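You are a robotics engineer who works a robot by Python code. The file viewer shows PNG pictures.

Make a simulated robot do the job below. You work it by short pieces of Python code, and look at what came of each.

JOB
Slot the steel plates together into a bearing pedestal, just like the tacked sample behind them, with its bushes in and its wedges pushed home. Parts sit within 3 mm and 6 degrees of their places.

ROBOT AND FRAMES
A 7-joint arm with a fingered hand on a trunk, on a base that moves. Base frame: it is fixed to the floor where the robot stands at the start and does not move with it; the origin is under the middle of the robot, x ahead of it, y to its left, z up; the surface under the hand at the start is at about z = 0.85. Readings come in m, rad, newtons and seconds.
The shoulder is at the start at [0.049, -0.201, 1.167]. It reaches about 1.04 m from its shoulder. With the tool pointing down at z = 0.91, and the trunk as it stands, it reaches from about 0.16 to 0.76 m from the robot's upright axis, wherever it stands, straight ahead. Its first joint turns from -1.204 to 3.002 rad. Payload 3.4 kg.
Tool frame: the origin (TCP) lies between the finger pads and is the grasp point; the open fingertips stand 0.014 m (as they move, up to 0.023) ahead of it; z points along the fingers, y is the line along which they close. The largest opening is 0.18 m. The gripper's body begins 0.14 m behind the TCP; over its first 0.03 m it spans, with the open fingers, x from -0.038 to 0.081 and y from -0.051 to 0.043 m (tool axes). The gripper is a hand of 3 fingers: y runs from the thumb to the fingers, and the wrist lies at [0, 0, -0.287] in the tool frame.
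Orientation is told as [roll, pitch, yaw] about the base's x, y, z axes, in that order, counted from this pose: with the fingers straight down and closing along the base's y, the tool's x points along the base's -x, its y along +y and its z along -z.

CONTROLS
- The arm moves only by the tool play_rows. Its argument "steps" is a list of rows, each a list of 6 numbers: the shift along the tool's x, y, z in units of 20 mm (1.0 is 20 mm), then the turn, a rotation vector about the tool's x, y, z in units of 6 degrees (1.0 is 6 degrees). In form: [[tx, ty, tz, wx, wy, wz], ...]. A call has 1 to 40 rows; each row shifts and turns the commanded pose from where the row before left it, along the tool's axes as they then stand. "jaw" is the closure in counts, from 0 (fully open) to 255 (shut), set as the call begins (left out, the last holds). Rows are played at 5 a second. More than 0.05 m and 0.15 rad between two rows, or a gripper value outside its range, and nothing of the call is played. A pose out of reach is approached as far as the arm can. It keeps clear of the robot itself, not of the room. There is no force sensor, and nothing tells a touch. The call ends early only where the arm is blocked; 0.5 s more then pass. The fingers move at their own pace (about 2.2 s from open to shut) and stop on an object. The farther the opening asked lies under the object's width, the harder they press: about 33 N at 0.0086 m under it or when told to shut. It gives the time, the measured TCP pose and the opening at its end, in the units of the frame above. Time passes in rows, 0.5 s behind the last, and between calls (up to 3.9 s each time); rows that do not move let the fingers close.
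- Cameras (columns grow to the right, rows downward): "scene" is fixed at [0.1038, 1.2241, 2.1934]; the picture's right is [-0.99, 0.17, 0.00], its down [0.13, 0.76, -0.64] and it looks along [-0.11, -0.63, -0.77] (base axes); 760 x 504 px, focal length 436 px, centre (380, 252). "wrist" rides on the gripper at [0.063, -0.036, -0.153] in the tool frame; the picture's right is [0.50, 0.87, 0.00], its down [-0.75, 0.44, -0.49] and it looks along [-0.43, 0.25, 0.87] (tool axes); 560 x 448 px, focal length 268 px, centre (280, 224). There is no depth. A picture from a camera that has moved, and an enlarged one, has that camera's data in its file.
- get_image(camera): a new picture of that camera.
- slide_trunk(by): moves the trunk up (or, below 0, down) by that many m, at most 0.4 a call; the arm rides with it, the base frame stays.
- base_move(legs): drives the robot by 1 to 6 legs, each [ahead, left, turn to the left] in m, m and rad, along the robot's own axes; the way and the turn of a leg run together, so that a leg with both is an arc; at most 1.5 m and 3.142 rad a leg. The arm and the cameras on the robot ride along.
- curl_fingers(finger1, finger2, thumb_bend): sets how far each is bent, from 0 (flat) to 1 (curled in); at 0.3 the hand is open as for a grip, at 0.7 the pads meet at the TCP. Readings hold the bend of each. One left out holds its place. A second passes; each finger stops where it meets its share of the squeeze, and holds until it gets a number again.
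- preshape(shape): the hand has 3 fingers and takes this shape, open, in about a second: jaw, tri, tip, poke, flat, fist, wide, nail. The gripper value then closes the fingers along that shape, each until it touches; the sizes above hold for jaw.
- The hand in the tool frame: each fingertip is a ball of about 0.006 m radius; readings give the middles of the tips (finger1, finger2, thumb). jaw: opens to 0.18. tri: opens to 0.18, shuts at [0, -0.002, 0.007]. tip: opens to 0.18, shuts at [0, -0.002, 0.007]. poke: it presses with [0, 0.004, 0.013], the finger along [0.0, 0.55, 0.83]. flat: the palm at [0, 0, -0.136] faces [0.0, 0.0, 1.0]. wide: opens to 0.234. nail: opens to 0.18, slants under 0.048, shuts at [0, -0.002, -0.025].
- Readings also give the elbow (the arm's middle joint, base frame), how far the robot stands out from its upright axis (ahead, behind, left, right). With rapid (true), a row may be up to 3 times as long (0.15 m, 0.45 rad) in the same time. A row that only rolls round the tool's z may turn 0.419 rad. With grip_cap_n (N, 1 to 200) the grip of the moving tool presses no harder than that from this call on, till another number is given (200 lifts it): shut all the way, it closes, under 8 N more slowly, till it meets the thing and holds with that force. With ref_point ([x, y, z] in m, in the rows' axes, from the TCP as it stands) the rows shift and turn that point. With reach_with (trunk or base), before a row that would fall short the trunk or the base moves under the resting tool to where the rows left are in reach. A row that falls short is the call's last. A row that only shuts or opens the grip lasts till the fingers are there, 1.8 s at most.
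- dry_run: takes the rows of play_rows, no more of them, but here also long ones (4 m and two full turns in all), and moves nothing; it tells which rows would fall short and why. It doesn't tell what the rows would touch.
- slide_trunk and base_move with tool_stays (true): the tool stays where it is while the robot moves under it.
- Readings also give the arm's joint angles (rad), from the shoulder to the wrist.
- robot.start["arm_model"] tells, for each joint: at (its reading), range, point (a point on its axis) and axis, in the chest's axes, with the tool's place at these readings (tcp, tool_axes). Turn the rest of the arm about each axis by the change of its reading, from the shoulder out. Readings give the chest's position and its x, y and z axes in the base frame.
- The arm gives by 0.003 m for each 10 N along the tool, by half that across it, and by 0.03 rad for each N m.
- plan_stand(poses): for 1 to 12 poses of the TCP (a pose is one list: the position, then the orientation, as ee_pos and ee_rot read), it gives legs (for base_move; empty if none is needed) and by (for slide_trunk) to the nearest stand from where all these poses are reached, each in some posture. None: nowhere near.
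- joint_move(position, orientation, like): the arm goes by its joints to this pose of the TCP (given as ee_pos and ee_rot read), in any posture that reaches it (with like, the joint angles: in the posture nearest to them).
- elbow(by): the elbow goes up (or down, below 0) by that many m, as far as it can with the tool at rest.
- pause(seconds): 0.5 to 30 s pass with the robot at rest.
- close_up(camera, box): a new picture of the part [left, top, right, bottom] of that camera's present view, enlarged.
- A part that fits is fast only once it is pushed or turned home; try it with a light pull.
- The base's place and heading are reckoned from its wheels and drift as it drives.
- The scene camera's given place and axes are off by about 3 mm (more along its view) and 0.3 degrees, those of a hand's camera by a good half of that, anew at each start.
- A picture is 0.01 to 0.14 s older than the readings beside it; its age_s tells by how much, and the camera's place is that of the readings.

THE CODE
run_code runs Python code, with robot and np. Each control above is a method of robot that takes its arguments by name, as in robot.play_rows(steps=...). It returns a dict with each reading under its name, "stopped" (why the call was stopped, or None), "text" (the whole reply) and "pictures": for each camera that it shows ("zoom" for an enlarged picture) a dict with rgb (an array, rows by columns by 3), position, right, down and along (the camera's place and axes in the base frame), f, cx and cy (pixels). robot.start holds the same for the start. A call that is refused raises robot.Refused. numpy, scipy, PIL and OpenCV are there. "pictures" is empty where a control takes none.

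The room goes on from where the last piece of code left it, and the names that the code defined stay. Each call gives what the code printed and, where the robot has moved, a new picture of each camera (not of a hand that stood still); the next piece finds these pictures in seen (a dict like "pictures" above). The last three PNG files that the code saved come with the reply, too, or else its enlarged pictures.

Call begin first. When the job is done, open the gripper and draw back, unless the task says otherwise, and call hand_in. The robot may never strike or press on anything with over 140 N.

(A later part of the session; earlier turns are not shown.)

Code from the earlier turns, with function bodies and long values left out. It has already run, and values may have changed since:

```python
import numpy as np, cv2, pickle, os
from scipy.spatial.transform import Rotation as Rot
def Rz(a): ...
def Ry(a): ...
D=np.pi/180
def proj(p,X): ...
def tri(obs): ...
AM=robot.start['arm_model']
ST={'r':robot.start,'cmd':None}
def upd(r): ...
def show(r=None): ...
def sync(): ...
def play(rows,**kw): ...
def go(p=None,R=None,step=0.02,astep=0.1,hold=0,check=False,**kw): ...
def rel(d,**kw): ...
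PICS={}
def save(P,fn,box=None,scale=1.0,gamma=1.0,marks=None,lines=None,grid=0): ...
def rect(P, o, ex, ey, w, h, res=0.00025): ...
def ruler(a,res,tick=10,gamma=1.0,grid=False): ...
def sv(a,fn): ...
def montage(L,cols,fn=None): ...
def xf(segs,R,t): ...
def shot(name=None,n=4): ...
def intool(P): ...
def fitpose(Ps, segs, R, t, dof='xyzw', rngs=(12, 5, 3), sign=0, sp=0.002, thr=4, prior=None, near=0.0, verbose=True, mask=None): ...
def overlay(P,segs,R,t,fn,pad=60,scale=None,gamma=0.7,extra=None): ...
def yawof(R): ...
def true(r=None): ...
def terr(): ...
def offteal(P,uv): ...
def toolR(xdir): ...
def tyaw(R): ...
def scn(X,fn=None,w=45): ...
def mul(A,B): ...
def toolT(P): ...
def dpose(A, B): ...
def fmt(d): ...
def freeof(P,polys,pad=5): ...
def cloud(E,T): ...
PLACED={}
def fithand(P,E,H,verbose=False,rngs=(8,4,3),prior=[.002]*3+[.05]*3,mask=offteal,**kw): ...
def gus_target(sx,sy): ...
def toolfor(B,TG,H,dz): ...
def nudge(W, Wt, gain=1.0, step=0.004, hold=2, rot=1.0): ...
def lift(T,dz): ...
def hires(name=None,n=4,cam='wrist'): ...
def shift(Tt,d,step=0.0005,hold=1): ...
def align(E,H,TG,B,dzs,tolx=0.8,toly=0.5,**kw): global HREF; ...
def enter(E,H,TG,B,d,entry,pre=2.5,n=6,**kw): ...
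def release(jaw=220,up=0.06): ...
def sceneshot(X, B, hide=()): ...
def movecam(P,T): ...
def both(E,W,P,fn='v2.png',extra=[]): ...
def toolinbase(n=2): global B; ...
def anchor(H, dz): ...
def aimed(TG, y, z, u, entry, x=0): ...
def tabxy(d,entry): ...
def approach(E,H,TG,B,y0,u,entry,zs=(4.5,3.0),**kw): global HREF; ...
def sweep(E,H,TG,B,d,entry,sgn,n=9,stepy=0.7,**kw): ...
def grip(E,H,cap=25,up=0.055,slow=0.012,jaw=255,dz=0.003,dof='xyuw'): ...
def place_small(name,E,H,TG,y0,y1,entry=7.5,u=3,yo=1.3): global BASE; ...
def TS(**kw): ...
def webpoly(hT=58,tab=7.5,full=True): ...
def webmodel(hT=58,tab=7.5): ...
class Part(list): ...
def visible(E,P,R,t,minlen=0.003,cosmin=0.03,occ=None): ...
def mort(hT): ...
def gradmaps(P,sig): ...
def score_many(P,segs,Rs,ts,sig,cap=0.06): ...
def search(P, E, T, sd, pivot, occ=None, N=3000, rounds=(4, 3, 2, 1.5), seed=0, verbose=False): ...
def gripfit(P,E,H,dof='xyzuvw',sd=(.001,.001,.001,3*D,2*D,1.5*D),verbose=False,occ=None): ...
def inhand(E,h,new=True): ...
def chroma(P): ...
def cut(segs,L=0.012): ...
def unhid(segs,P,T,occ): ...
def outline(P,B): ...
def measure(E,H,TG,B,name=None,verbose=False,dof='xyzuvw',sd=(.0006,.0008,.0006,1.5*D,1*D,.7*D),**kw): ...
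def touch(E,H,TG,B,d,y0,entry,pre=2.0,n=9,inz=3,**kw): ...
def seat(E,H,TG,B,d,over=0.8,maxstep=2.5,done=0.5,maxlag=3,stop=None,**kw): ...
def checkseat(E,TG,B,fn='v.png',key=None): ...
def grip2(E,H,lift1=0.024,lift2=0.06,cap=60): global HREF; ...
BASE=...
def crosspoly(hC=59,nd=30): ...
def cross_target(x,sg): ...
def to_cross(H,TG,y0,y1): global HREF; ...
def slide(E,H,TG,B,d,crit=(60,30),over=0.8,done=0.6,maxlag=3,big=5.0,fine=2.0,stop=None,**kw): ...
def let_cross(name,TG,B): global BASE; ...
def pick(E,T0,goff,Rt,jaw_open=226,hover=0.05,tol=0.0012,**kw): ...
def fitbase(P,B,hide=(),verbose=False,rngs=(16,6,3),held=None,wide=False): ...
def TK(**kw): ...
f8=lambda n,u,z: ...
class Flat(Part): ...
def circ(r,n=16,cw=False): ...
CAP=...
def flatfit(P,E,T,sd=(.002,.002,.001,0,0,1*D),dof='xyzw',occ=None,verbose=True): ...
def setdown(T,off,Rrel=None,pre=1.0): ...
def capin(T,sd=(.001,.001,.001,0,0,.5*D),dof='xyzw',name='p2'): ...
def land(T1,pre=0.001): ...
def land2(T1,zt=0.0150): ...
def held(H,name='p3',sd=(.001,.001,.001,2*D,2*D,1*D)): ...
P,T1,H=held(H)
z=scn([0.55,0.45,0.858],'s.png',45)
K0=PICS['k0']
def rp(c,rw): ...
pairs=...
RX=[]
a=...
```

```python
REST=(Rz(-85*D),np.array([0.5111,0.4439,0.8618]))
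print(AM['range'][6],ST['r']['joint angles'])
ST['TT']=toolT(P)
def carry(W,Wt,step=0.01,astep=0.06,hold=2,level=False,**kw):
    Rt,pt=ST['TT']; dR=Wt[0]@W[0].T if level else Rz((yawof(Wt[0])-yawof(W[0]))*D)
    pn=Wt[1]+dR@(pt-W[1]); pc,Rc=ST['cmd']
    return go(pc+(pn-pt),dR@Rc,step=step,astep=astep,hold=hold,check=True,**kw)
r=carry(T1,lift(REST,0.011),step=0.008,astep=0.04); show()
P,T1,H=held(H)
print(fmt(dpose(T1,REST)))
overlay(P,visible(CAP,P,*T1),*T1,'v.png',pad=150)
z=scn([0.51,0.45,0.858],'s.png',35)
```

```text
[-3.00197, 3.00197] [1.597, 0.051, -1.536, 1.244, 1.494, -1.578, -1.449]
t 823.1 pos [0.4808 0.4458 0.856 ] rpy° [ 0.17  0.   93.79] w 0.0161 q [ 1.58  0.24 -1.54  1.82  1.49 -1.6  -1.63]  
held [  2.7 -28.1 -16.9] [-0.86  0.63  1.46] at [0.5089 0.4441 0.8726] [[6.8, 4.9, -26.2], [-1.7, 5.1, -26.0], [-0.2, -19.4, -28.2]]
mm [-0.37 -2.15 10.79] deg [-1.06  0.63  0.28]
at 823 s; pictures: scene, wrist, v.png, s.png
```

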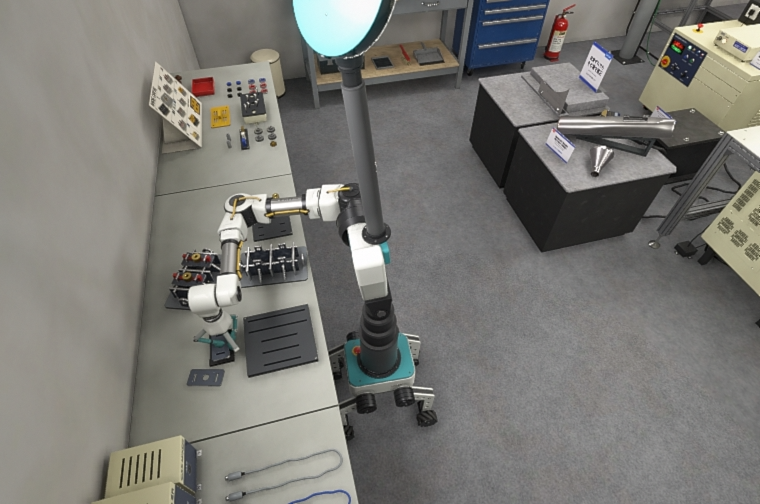

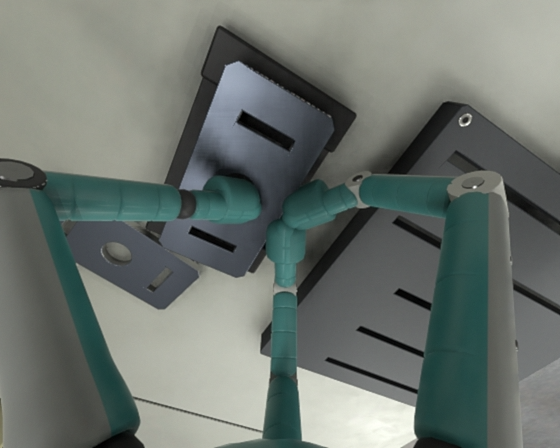

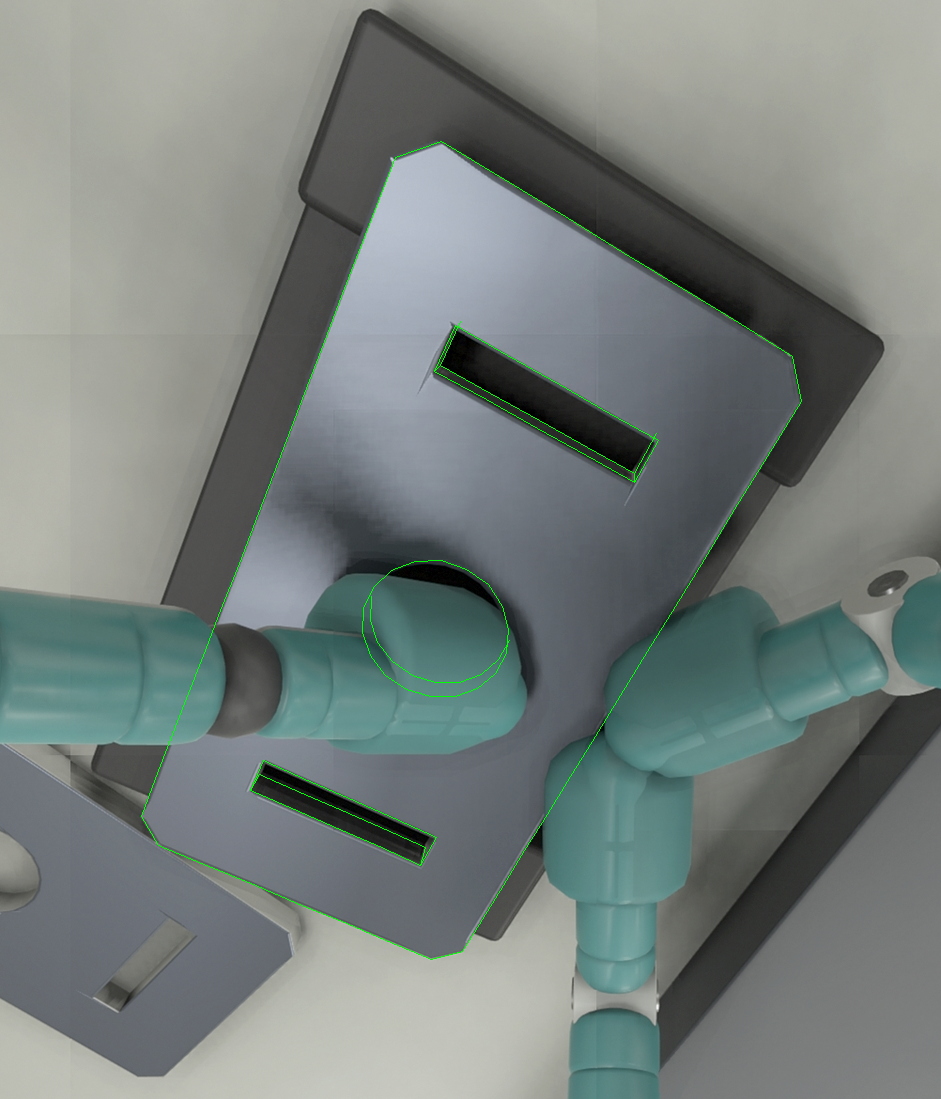

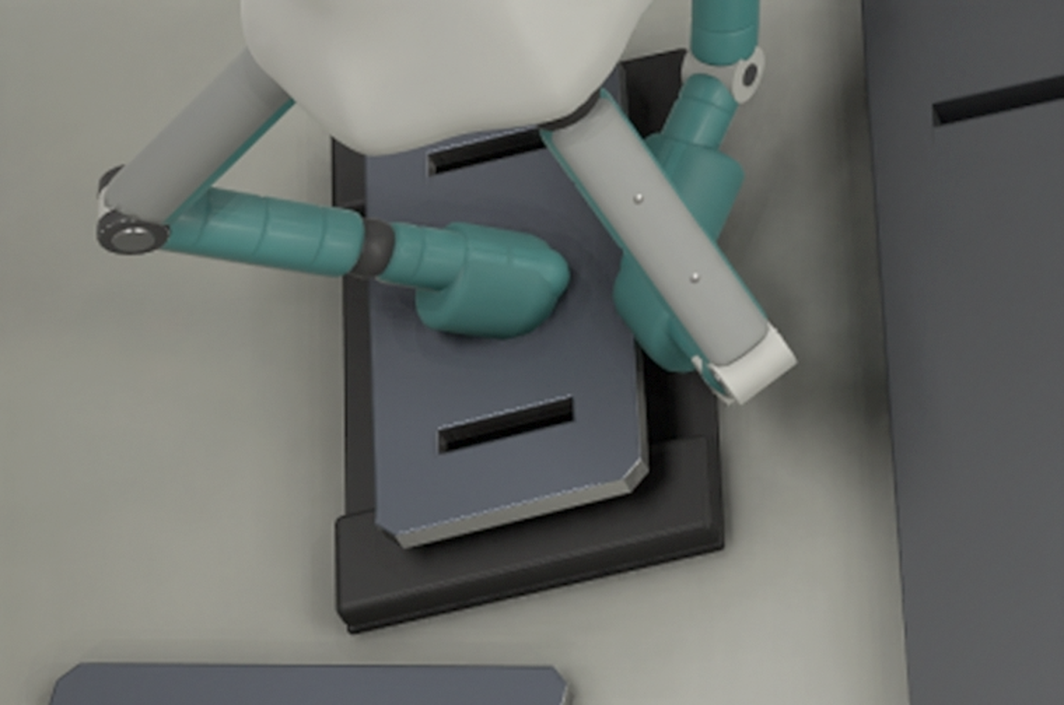

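```python
r=rel([0.001,0,-0.008],step=0.002,hold=2)
P,T1,H=held(H); print(terr())
r=rel([0,0,-(T1[1][2]-0.8618)-0.0005],step=0.001,hold=2)
P,T1,H=held(H); print(terr())
r=play([[0]*6]*3,jaw=205)
r=rel([0,0,0.02],step=0.004); r=rel([0,0,0.035],step=0.01)
r=upd(robot.preshape(shape='jaw')); r=play([[0]*6]*3,jaw=190)
P,T1,H=capin((Rz(yawof(T1[0])*D),np.array([*T1[1][:2],0.8618])),sd=(.002,.002,.001,0,0,1*D)); print(T1[1],yawof(T1[0]))
overlay(P,visible(CAP,P,*T1),*T1,'v.png',pad=150)
```

```text
held [  2.7 -28.  -16.9] [-1.24  0.57  1.62] at [0.5105 0.4438 0.8662] [[6.8, 4.9, -26.2], [-1.7, 5.1, -26.0], [-0.2, -19.4, -28.2]]
(array([1.4, 0.3, 4.2]), array([-0.02,  0.29, -0.32]))
held [  2.6 -28.  -17.3] [0.18 0.67 1.51] at [0.51   0.446  0.8609] [[6.8, 4.9, -26.2], [-1.7, 5.1, -26.0], [-0.2, -19.4, -28.2]]
(array([0.7, 1.1, 3.4]), array([-0.  ,  0.06, -0.44]))
cap in tool [  2.1 -29.9  36.9] [0.14 0.08 0.68] tool z 0.8986 cmd 0.8954 [[24.1, 15.1, 7.1], [-25.2, 15.0, 7.5], [0.0, -28.8, 6.6]]
[0.5124 0.4465 0.861 ] -85.64702929900335
at 834 s; pictures: scene, wrist, v.png
```

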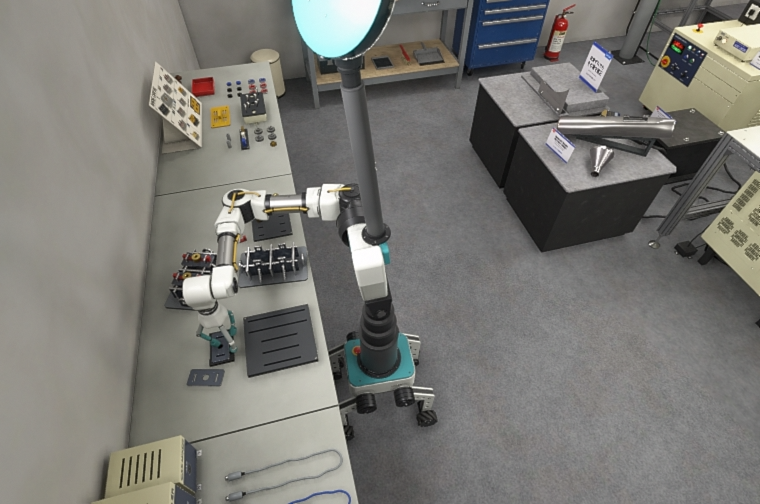

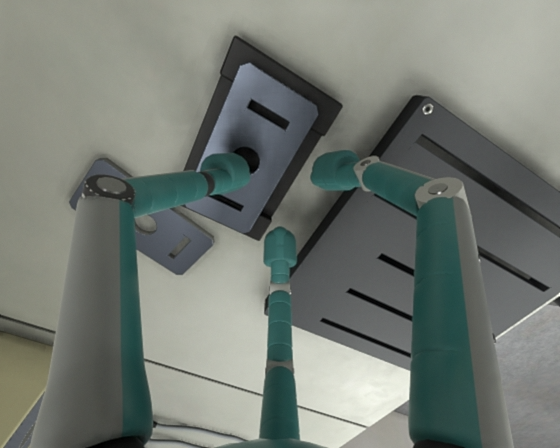

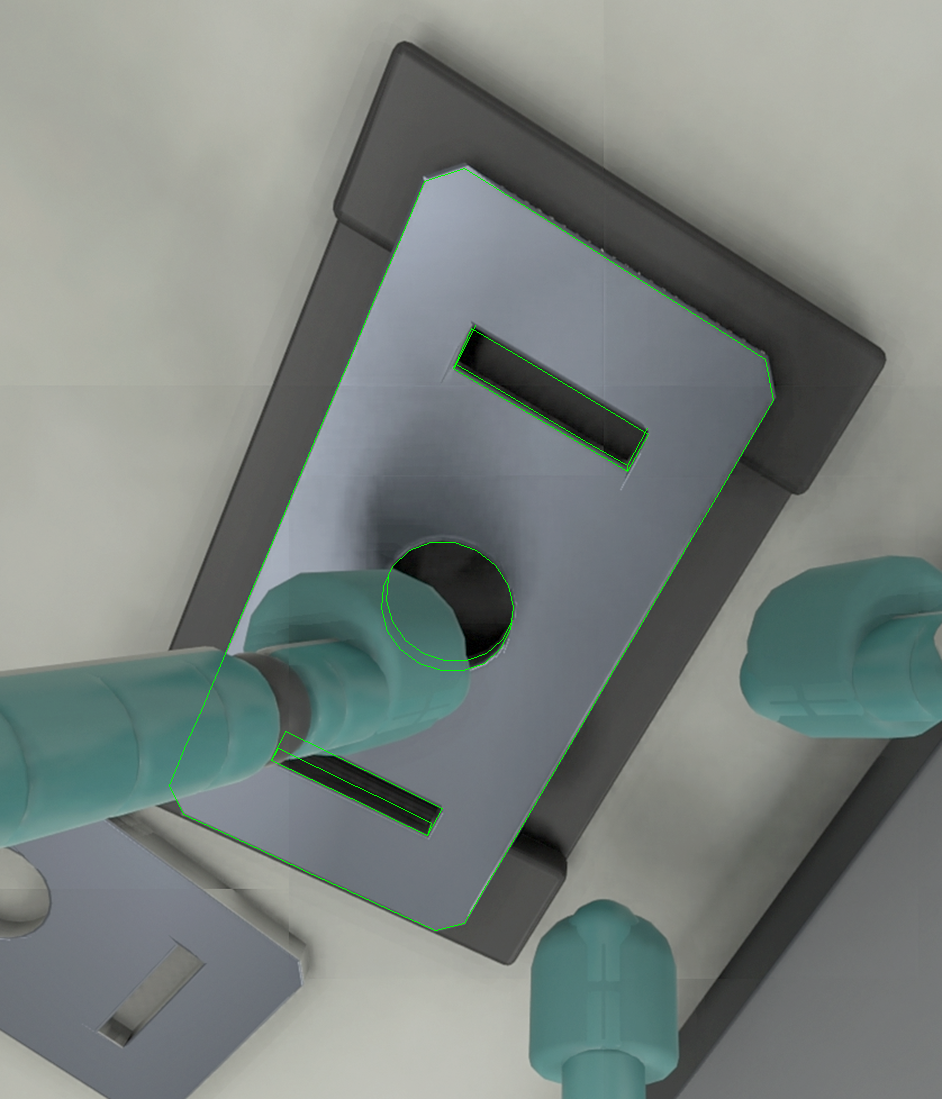

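```python
JOFF=np.array([0.0,-0.0288,0.0085])
def approach(T1,P,OFF,pre=0.012,tol=(.001,.0008,.0008),n=5):
    pc,Rc=ST['cmd']; Rt0,pt=toolT(P)
    Rt=toolR(T1[0][:,0]); dR=Rz((tyaw(Rt)-tyaw(Rt0))*D)
    go(pc+(T1[1]-Rt@OFF+[0,0,pre]-pt),dR@Rc,step=0.005,hold=2)
    for i in range(n):
        P,T1,H=capin(T1); e=H[1]-OFF
        if i>0 and all(abs(e)<tol): break
        if i==n-1: break
        dz=e[2] if e[2]<0.006 else e[2]-0.003
        rel(toolT(P)[0]@np.array([e[0]*.7*(abs(e[0])>tol[0]*.7),e[1]*.7*(abs(e[1])>tol[1]*.7),dz*.9]),step=0.002,hold=2)
    return P,T1,H
P,T1,H=approach(T1,P,JOFF)
overlay(P,visible(CAP,P,*T1),*T1,'v.png',pad=150)
```

```text
cap in tool [ -1.1 -27.7  20.1] [ 0.19 -0.05  0.17] tool z 0.8831 cmd 0.8789 [[24.1, 15.1, 7.1], [-25.2, 15.0, 7.5], [0.0, -28.8, 6.6]]
cap in tool [  1.1 -28.5  11.6] [ 0.26 -0.07  0.18] tool z 0.8756 cmd 0.8711 [[24.1, 15.1, 7.1], [-25.2, 15.0, 7.5], [0.0, -28.8, 6.6]]
cap in tool [  0.7 -29.3   8.8] [ 0.15 -0.12  0.2 ] tool z 0.8713 cmd 0.8683 [[24.1, 15.1, 7.1], [-25.2, 15.0, 7.5], [0.0, -28.8, 6.6]]
at 838 s; pictures: scene, wrist, v.png
```

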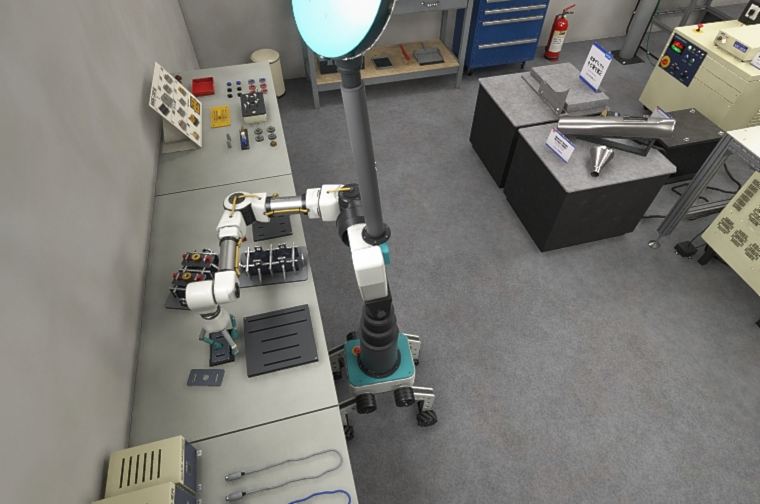

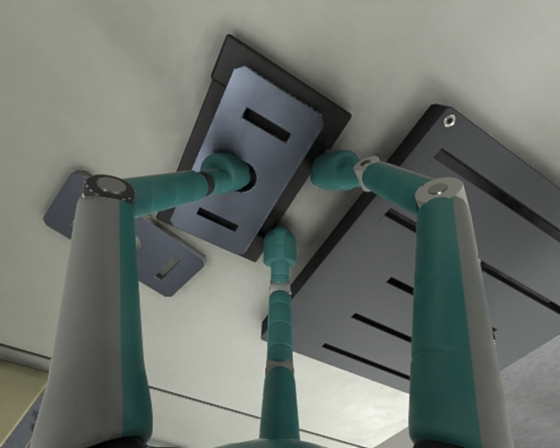

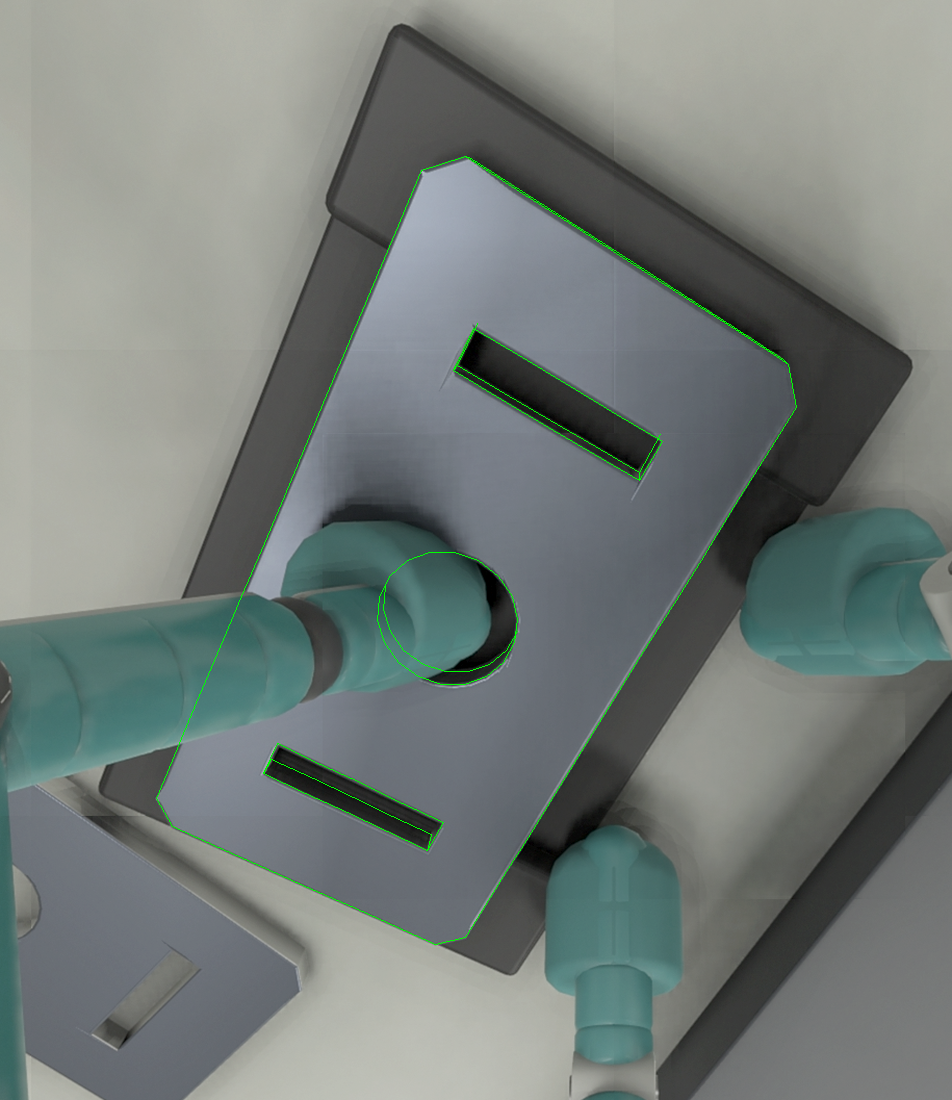

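```python
r=rel([0,0,-0.0006],step=0.001)
r=play([[0]*6]*7,jaw=255,grip_cap_n=6)
P,T1,H=held(H,sd=(.002,.003,.001,1*D,1*D,1*D))
r=play([[0]*6]*4,jaw=255,grip_cap_n=25)
P,T1,H=held(H,sd=(.002,.003,.001,2*D,1*D,1*D))
r=rel([0,0,0.012],step=0.003,hold=2)
P,T1,H=held(H)
overlay(P,visible(CAP,P,*T1),*T1,'v.png',pad=150)
z=scn([0.51,0.45,0.858],'s.png',30)
```

```text
held [  0.5 -28.8   8.8] [-0.    0.8   0.56] at [0.5108 0.445  0.8621] [[6.3, 3.7, 6.2], [-4.3, 4.4, 7.1], [0.0, -23.0, 7.3]]
held [  0.5 -27.4   8.2] [-0.08  0.77  1.43] at [0.5094 0.4448 0.8623] [[4.1, 4.6, 6.7], [-2.4, 4.7, 6.5], [0.2, -20.1, 5.7]]
held [  0.5 -27.4   8.6] [-1.37  1.42  1.65] at [0.5108 0.4448 0.8752] [[4.1, 4.6, 6.7], [-2.4, 4.7, 6.5], [0.2, -20.1, 5.7]]
at 844 s; pictures: scene, wrist, v.png, s.png
```

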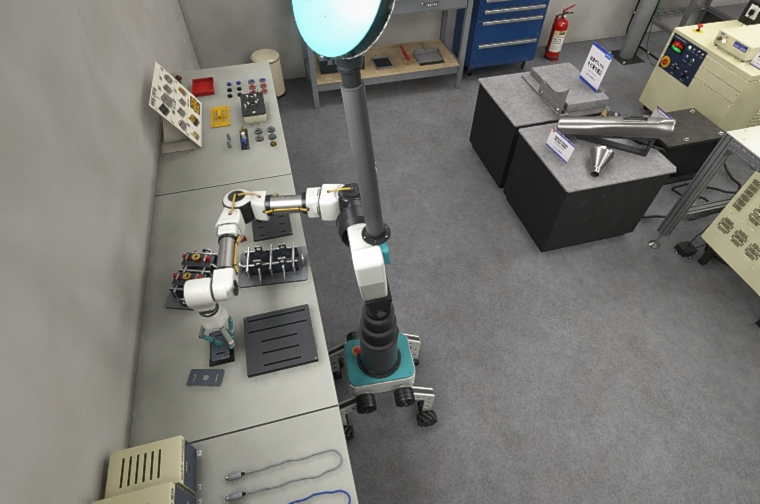

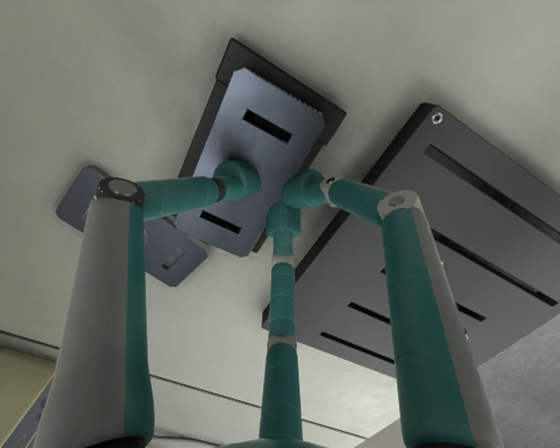

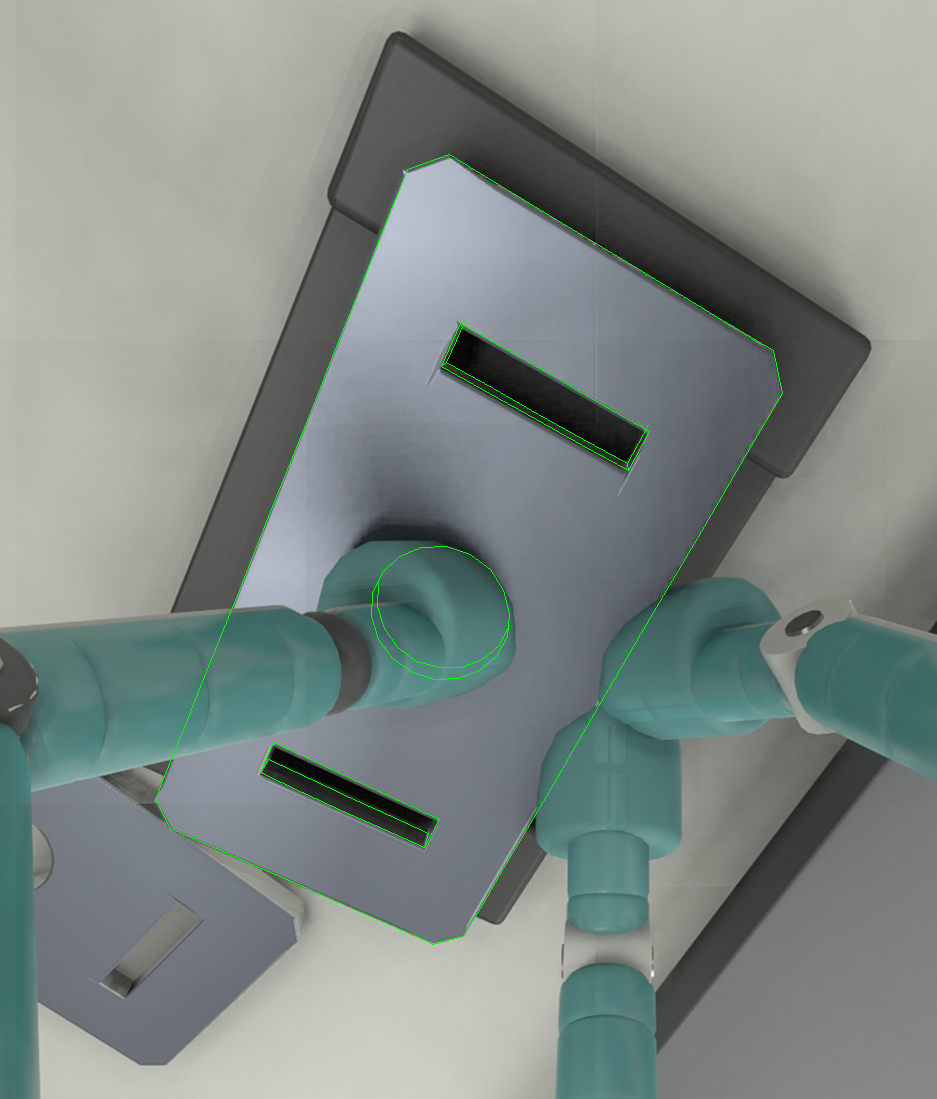

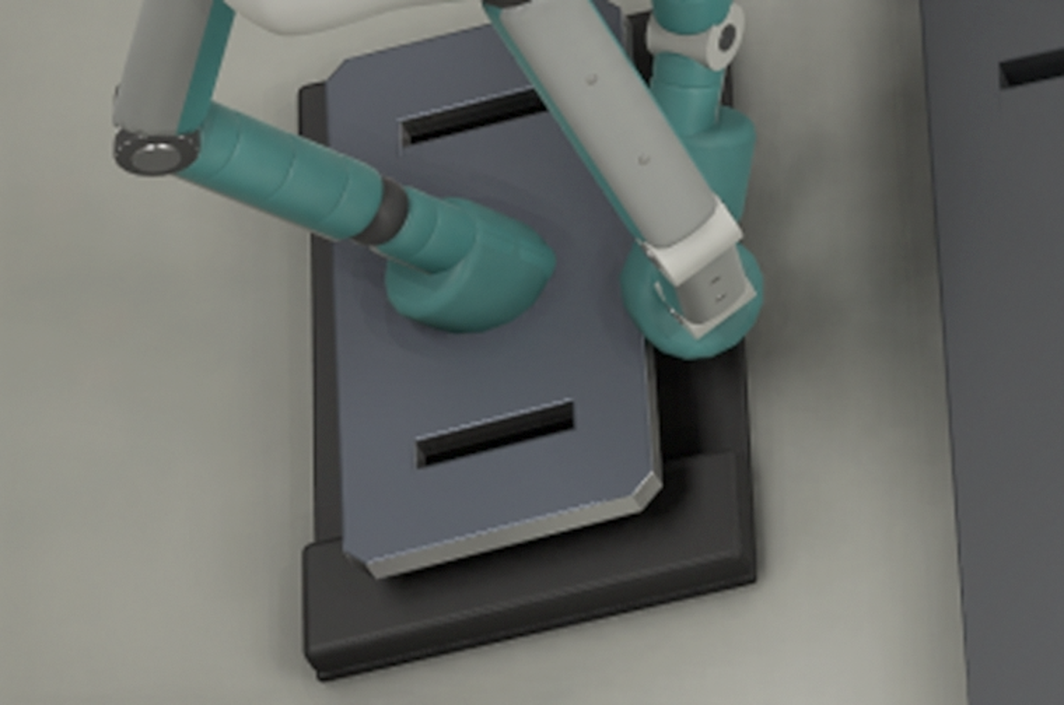

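```python
r=rel([0,0,0.105],step=0.012,hold=1)
print(r['bend'])
r=upd(robot.base_move(legs=[[-0.2,0,0]])); print(r['text']); sync()
P,T1,H=held(H)
save(P,'v.png',scale=0.5)
```

```text
[0.7, 0.71, 0.62]
clock: 848.2
ee_pos: [0.2804, 0.4449, 0.9888]
ee_rot: [0.0, 0.0, 1.652]
grip_width: 0.0184
shape: jaw
bend: [0.7, 0.71, 0.62]
fingertips: [[0.0041, 0.0046, 0.0067], [-0.0024, 0.0047, 0.0065], [0.0002, -0.0201, 0.0057]]
joint angles: [1.77, 0.22, -1.393, 1.773, 1.709, -1.747, -1.651]
elbow: [0.1767, 0.0959, 1.2154]
trunk travel left (down, up): [-0.275, 0.267]
robot x, y, heading: [-0.2504, 0.3509, -0.004]
stands out: [0.605, 0.267, 0.265, 0.317]
chest position: [-0.2164, 0.3494, 1.169]
chest axes: [[0.9951, -0.0008, -0.0993], [0.001, 1.0, 0.0016], [0.0993, -0.0017, 0.9951]]
held [ -0.1 -27.4   9. ] [-0.96  1.05  1.9 ] at [0.308  0.4463 0.9803] [[4.1, 4.6, 6.7], [-2.4, 4.7, 6.5], [0.2, -20.1, 5.7]]
at 848 s; pictures: scene, wrist, v.png
```

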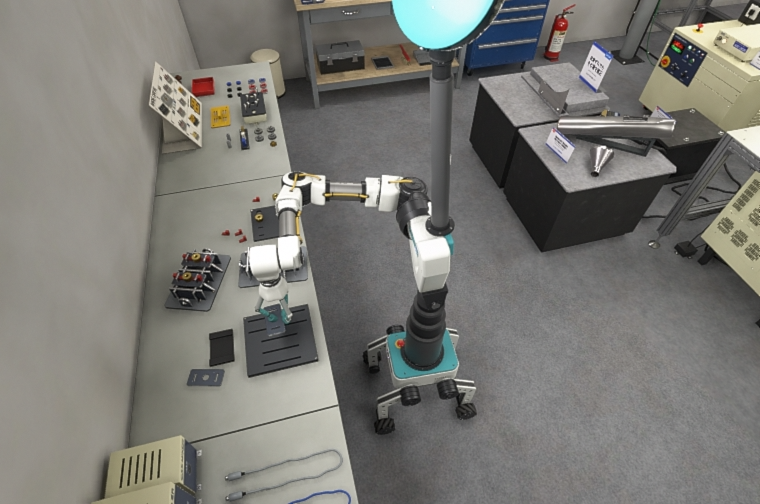

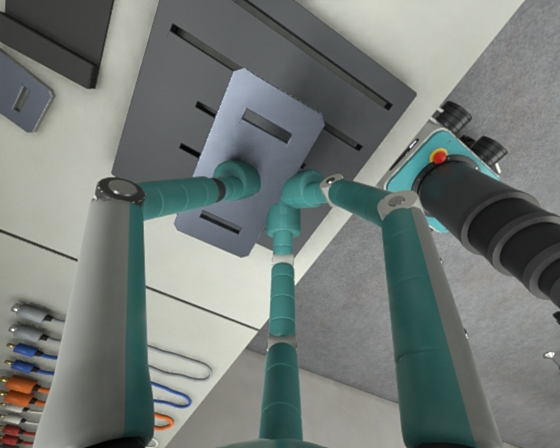

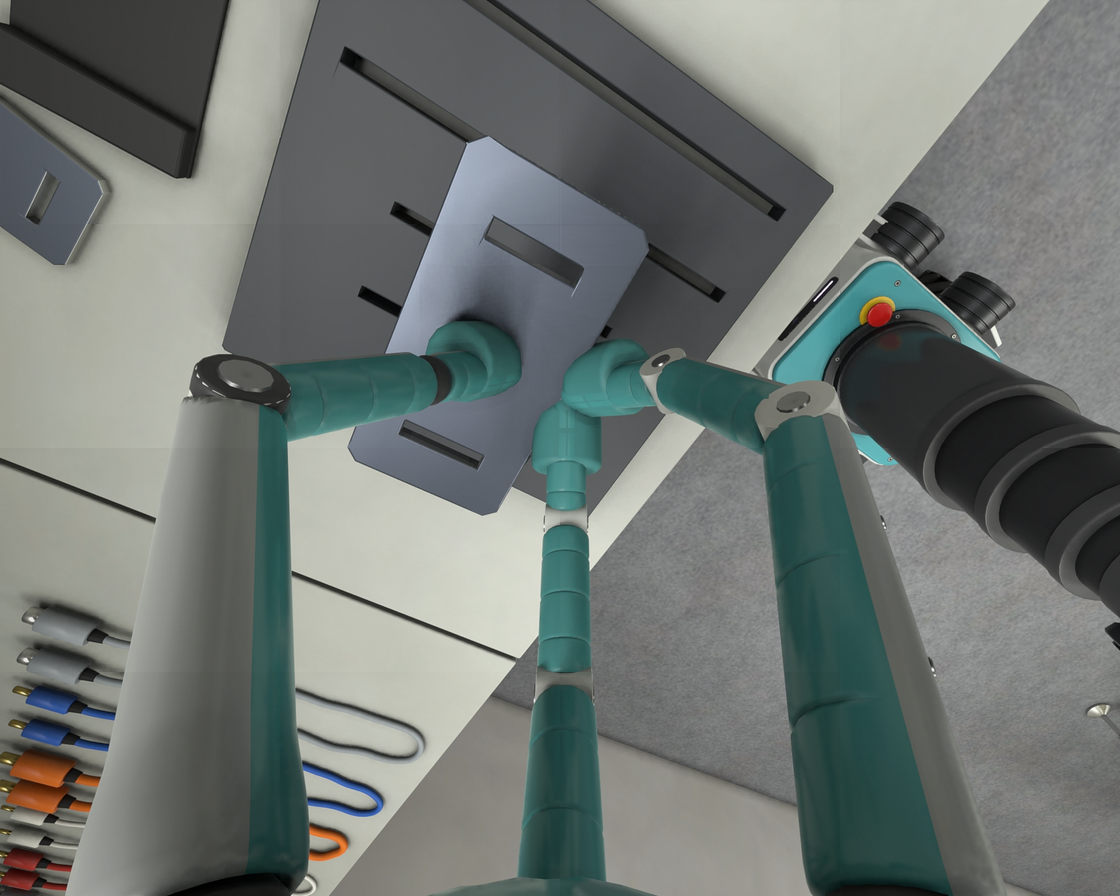

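```python
TGA=(Rz(-90*D),np.array([0.045,0,0.060]))
ST['TT']=toolT(P)
r=carry(T1,lift(mul(BASE,TGA),0.058),step=0.02,astep=0.06); show()
P,T1,H=held(H)
B=fitbase(P,BASE,verbose=True,held=(CAP,T1),wide=True)
print(B[1],yawof(B[0]),fmt(dpose(T1,mul(B,TGA))))
segs=[]
for k in ('WA','WB'):
    E,T=PLACED[k]; segs+=xf(visible(E,P,*mul(B,T),occ=[(CAP,T1)]),*mul(B,T))
segs+=xf(visible(CAP,P,*T1),*T1)
overlay(P,segs,np.eye(3),np.zeros(3),'v.png',pad=60)
print(PLACED['WA'][0].poly if hasattr(PLACED['WA'][0],'poly') else dir(PLACED['WA'][0])[-20:])
```

```text
t 852.2 pos [0.3473 0.1228 0.9831] rpy° [ 0.23  0.11 86.46] w 0.0184 q [ 1.72  0.84 -1.36  1.84  1.67 -1.81 -2.06]  
held [  0.5 -27.6   8.3] [-1.22  1.41  2.09] at [0.3754 0.1203 0.9747] [[4.1, 4.6, 6.7], [-2.4, 4.7, 6.5], [0.2, -20.1, 5.7]]
search 0.785 [-1.2 -2.5  0.8] [ 0.1  0.  -0.2]
fit d(mm) [ 0.24 -0.09  0.45] turn° [-0.04  0.08  0.05] n [222, 129] inl 0.85 med 0.30
[0.3275 0.12   0.8574] -1.9324304347186394 mm [-1.97  2.77 57.31] deg [-1.3   1.26  0.51]
[(-100, 0), (-60, 0), (-60, -5.5), (-58.5, -7.5), (-31.5, -7.5), (-30, -5.5), (-30, 0), (30, 0), (30, -5.5), (31.5, -7.5), (58.5, -7.5), (60, -5.5), (60, 0), (100, 0), (100, 60), (88.85, 60), (87.85, 58), (87.85, 30), (82.15, 30), (82.15, 58), (81.15, 60), (59, 60), (59, 82), (57.7, 84), (32.3, 84), (31, 82), (31, 60), (3.85, 60), (2.85, 58), (2.85, 30), (-2.85, 30), (-2.85, 58), (-3.85, 60), (-31, 60), (-31, 82), (-32.3, 84), (-57.7, 84), (-59, 82), (-59, 60), (-81.15, 60), (-82.15, 58), (-82.15, 30), (-87.85, 30), (-87.85, 58), (-88.85, 60), (-100, 60)]
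at 852 s; pictures: scene, wrist, v.png
```

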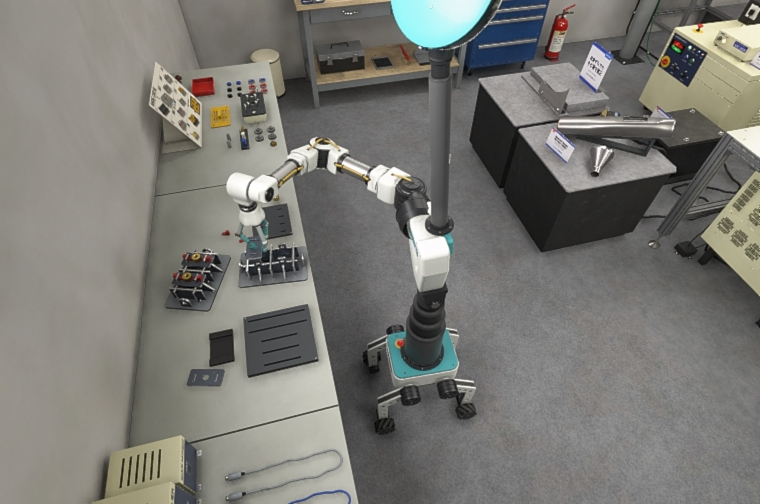

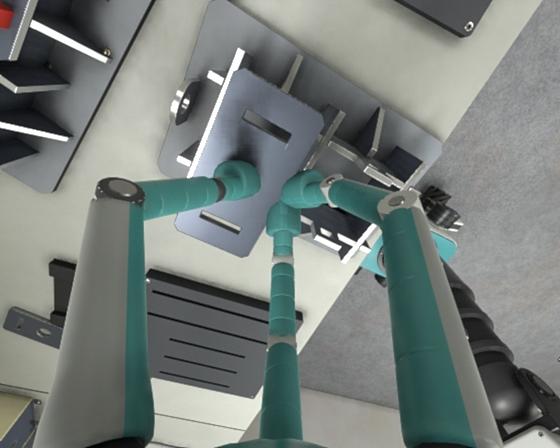

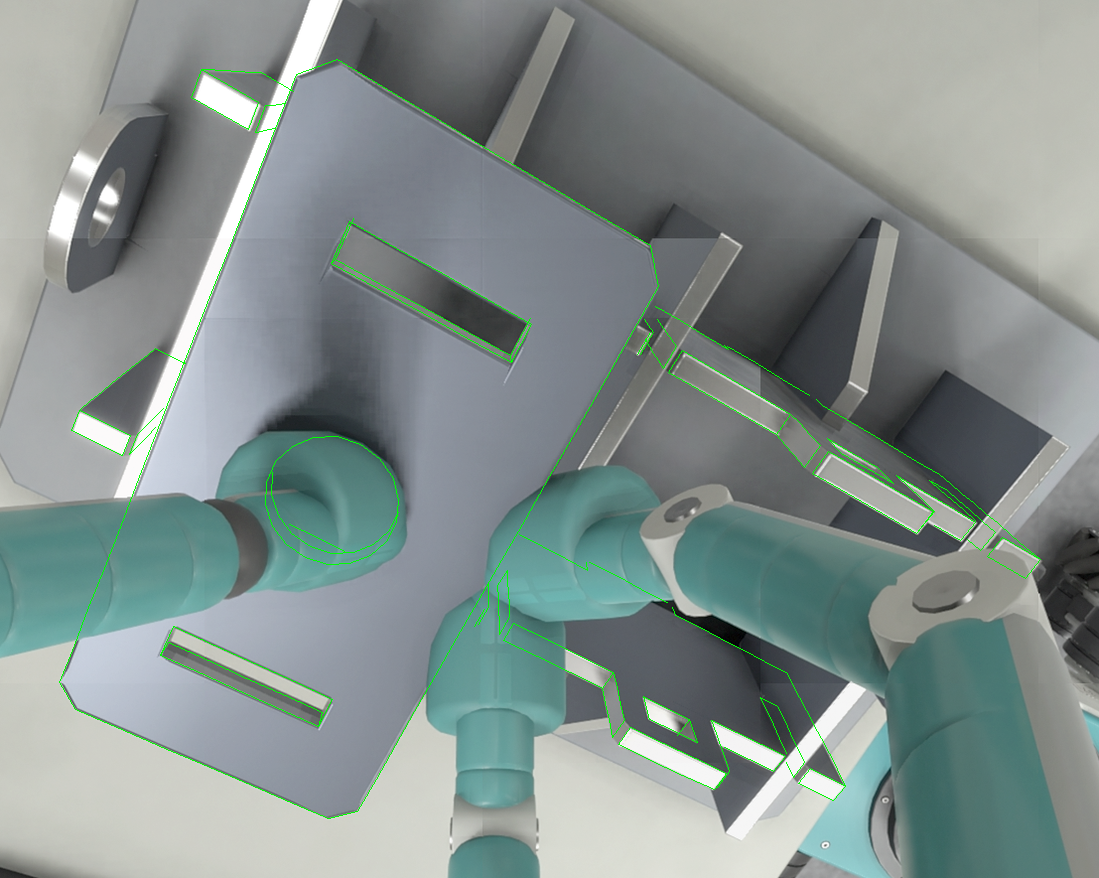

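```python
BASE=B
def cmeas(H,TG,B,name='i1'):
    P,W,H=held(H,name,sd=(.0007,.0007,.0007,1*D,1*D,.7*D)); ST['TT']=toolT(P)
    B=fitbase(P,B,held=(CAP,W)); d=dpose(W,mul(B,TG)); print('   part-seat',fmt(d),'terr',terr()[0]); return P,H,W,B,d
def slotview(P,W,B,fn='s.png'):
    ims=[]
    for sx in(0.035,-0.035):
        c=W[0]@np.array([sx,0,0.002])+W[1]
        a=rect(P,c,W[0][:,1],-W[0][:,0],0.05,0.024,0.00005); ims.append(ruler(a,0.00005,tick=5,gamma=0.8))
    montage(ims,1,fn)
def asmlines(P,W,B,fn='v.png'):
    segs=[]
    for k in ('WA','WB'):
        E,T=PLACED[k]; segs+=xf(visible(E,P,*mul(B,T),occ=[(CAP,W)]),*mul(B,T))
    segs+=xf(visible(CAP,P,*W),*W); overlay(P,segs,np.eye(3),np.zeros(3),fn,pad=60)
BIAS=(Ry(0.6*D),np.zeros(3))
ST['TT']=toolT(P)
nudge(T1,mul(mul(B,lift(TGA,0.036)),BIAS),step=0.005)
P,H,W,B,d=cmeas(H,TGA,B)
nudge(W,mul(mul(B,lift(TGA,0.027)),BIAS),step=0.003)
P,H,W,B,d=cmeas(H,TGA,B)
asmlines(P,W,B); slotview(P,W,B)
z=scn(W[1],'z.png',30)
```

```text
held [  0.4 -27.5   8.8] [-1.08  1.93  2.  ] at [0.3711 0.1187 0.9504] [[4.1, 4.6, 6.7], [-2.4, 4.7, 6.5], [0.2, -20.1, 5.7]]
   part-seat mm [-0.13 -0.62 33.34] deg [0.09 1.57 0.03] terr [ 0.7 -1.4 -1.8]
held [  0.4 -27.5   9.1] [-1.2   2.08  2.06] at [0.3725 0.1175 0.9432] [[4.1, 4.6, 6.7], [-2.4, 4.7, 6.5], [0.2, -20.1, 5.7]]
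   part-seat mm [-0.51  0.28 26.82] deg [0.2  0.54 0.12] terr [ 1.1 -1.3 -0.5]
at 855 s; pictures: scene, wrist, v.png, s.png, z.png
```

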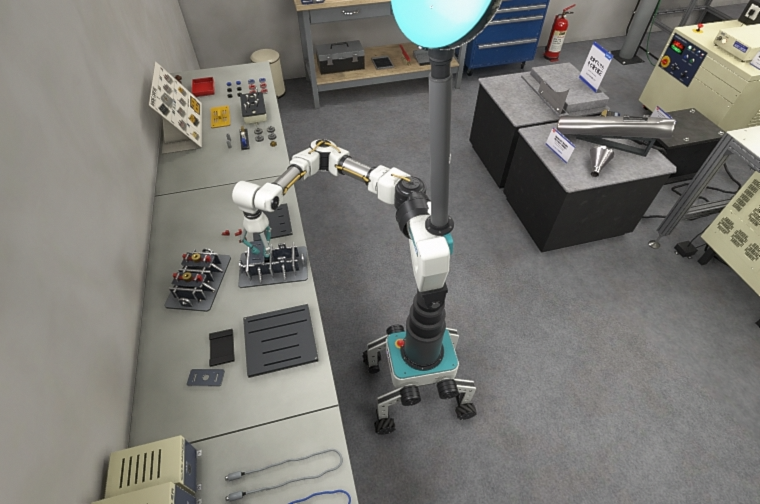

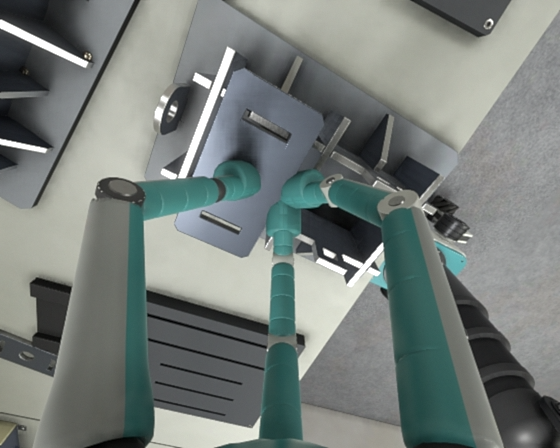

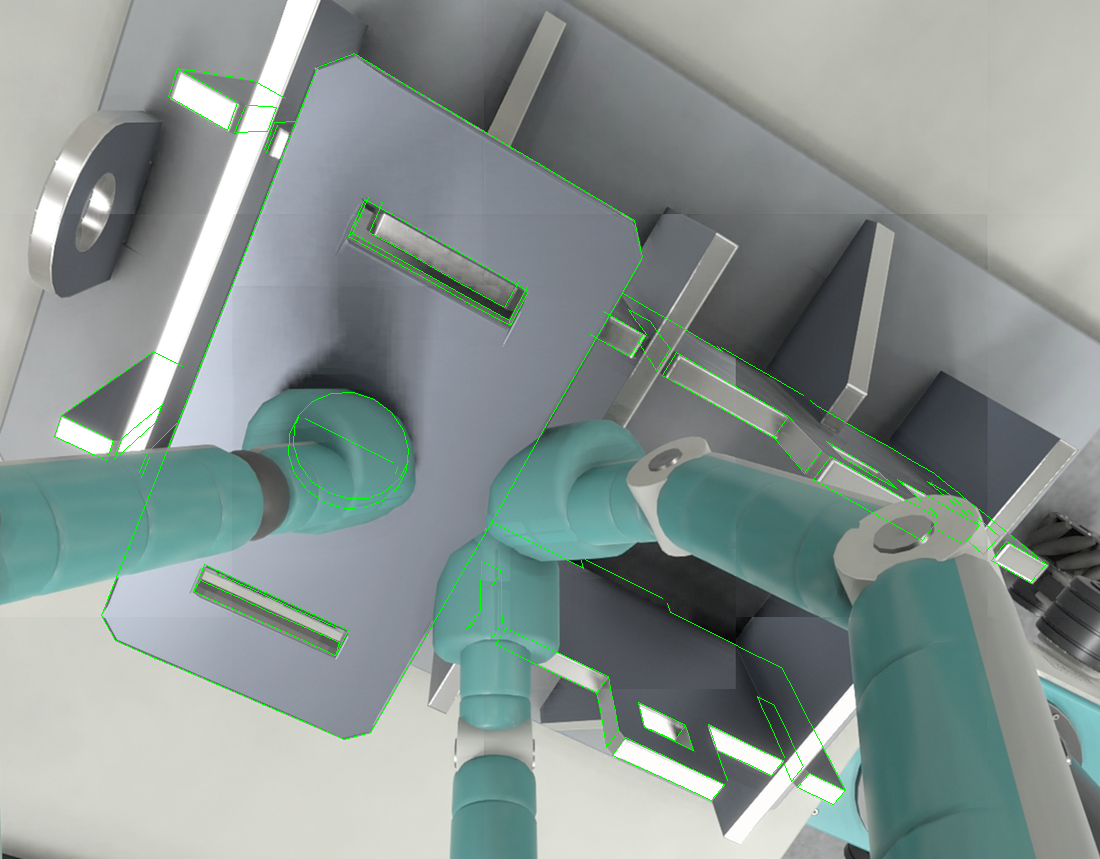

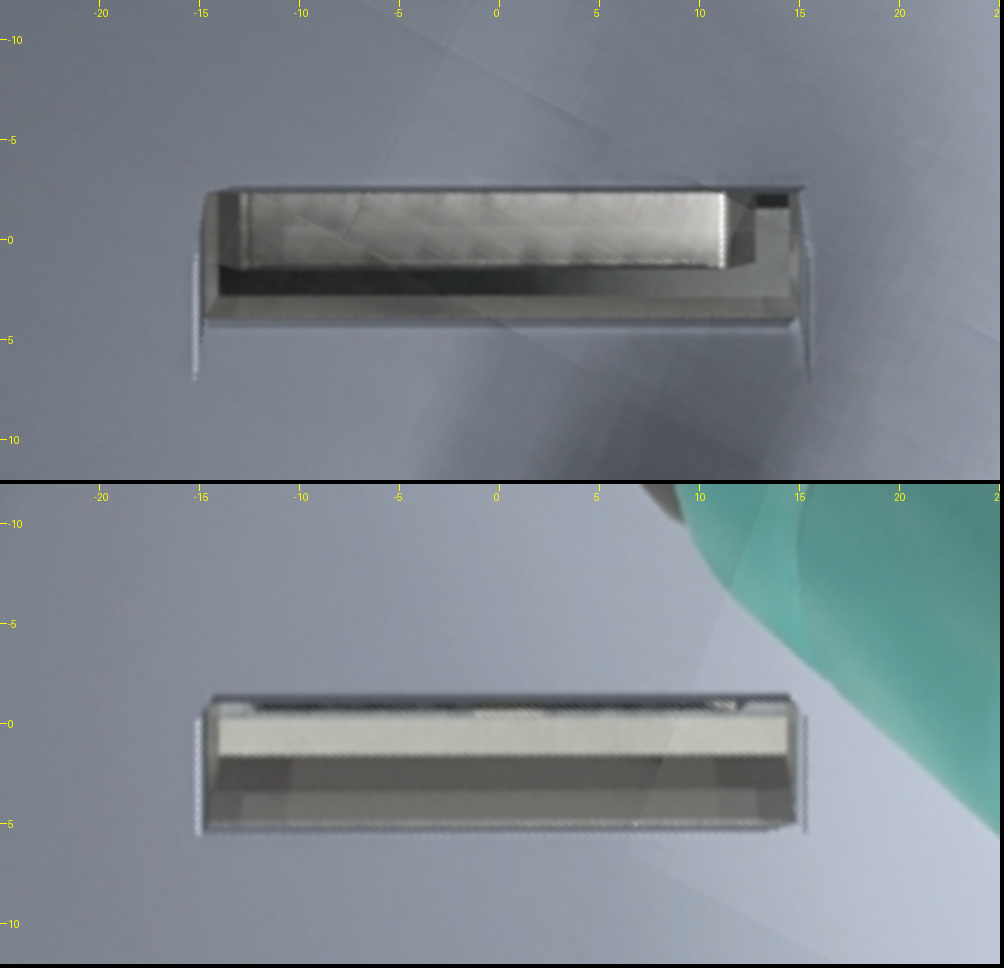

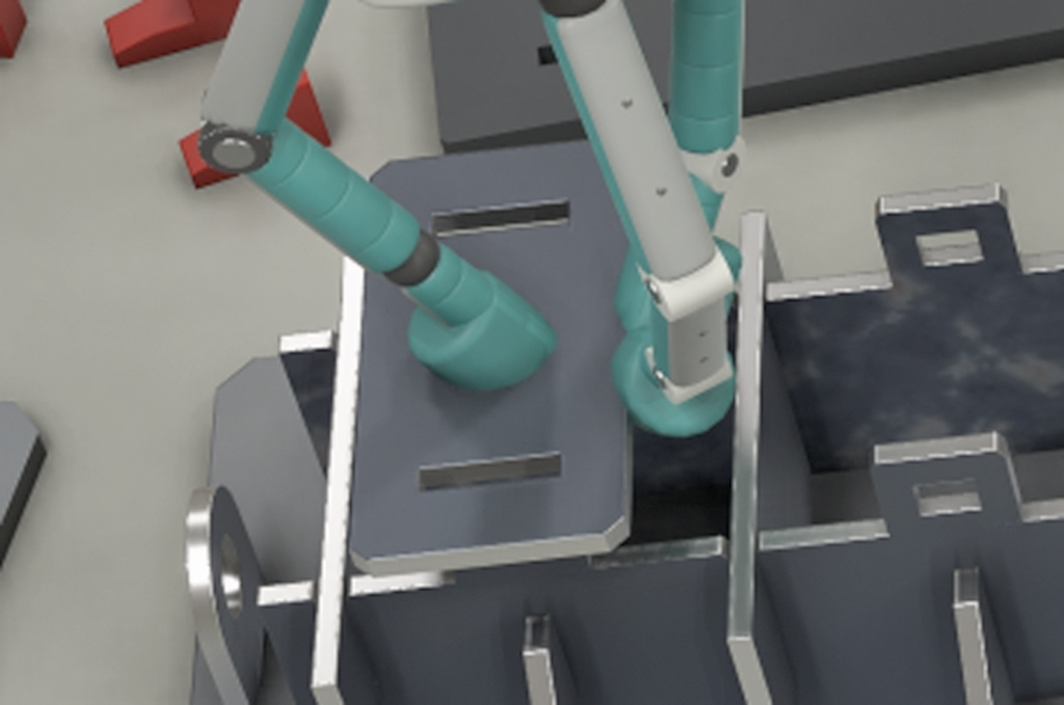

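```python
Tt=mul(B,TGA)
shift(Tt,[0.3,-0.3,-2.0],step=0.001,hold=2)
P,H,W,B,d=cmeas(H,TGA,B)
shift(Tt,[-d[0][0]*.6,-d[0][1]*.6,-3.0],step=0.001,hold=2)
P,H,W,B,d=cmeas(H,TGA,B)
asmlines(P,W,B); slotview(P,W,B)
z=scn(W[1],'z.png',30)
```

```text
held [  0.4 -27.5   9.1] [-1.3   2.08  2.07] at [0.3738 0.1181 0.9417] [[4.1, 4.6, 6.7], [-2.4, 4.7, 6.5], [0.2, -20.1, 5.7]]
   part-seat mm [-0.6   0.95 24.68] deg [0.04 0.52 0.09] terr [ 2.5 -0.7 -2.6]
held [  0.3 -27.5   9. ] [-1.18  1.92  2.07] at [0.3729 0.1182 0.9396] [[4.1, 4.6, 6.7], [-2.4, 4.7, 6.5], [0.2, -20.1, 5.7]]
   part-seat mm [-0.63 -0.17 22.72] deg [0.23 0.38 0.14] terr [ 1.9  0.1 -0.6]
at 858 s; pictures: scene, wrist, v.png, s.png, z.png
```

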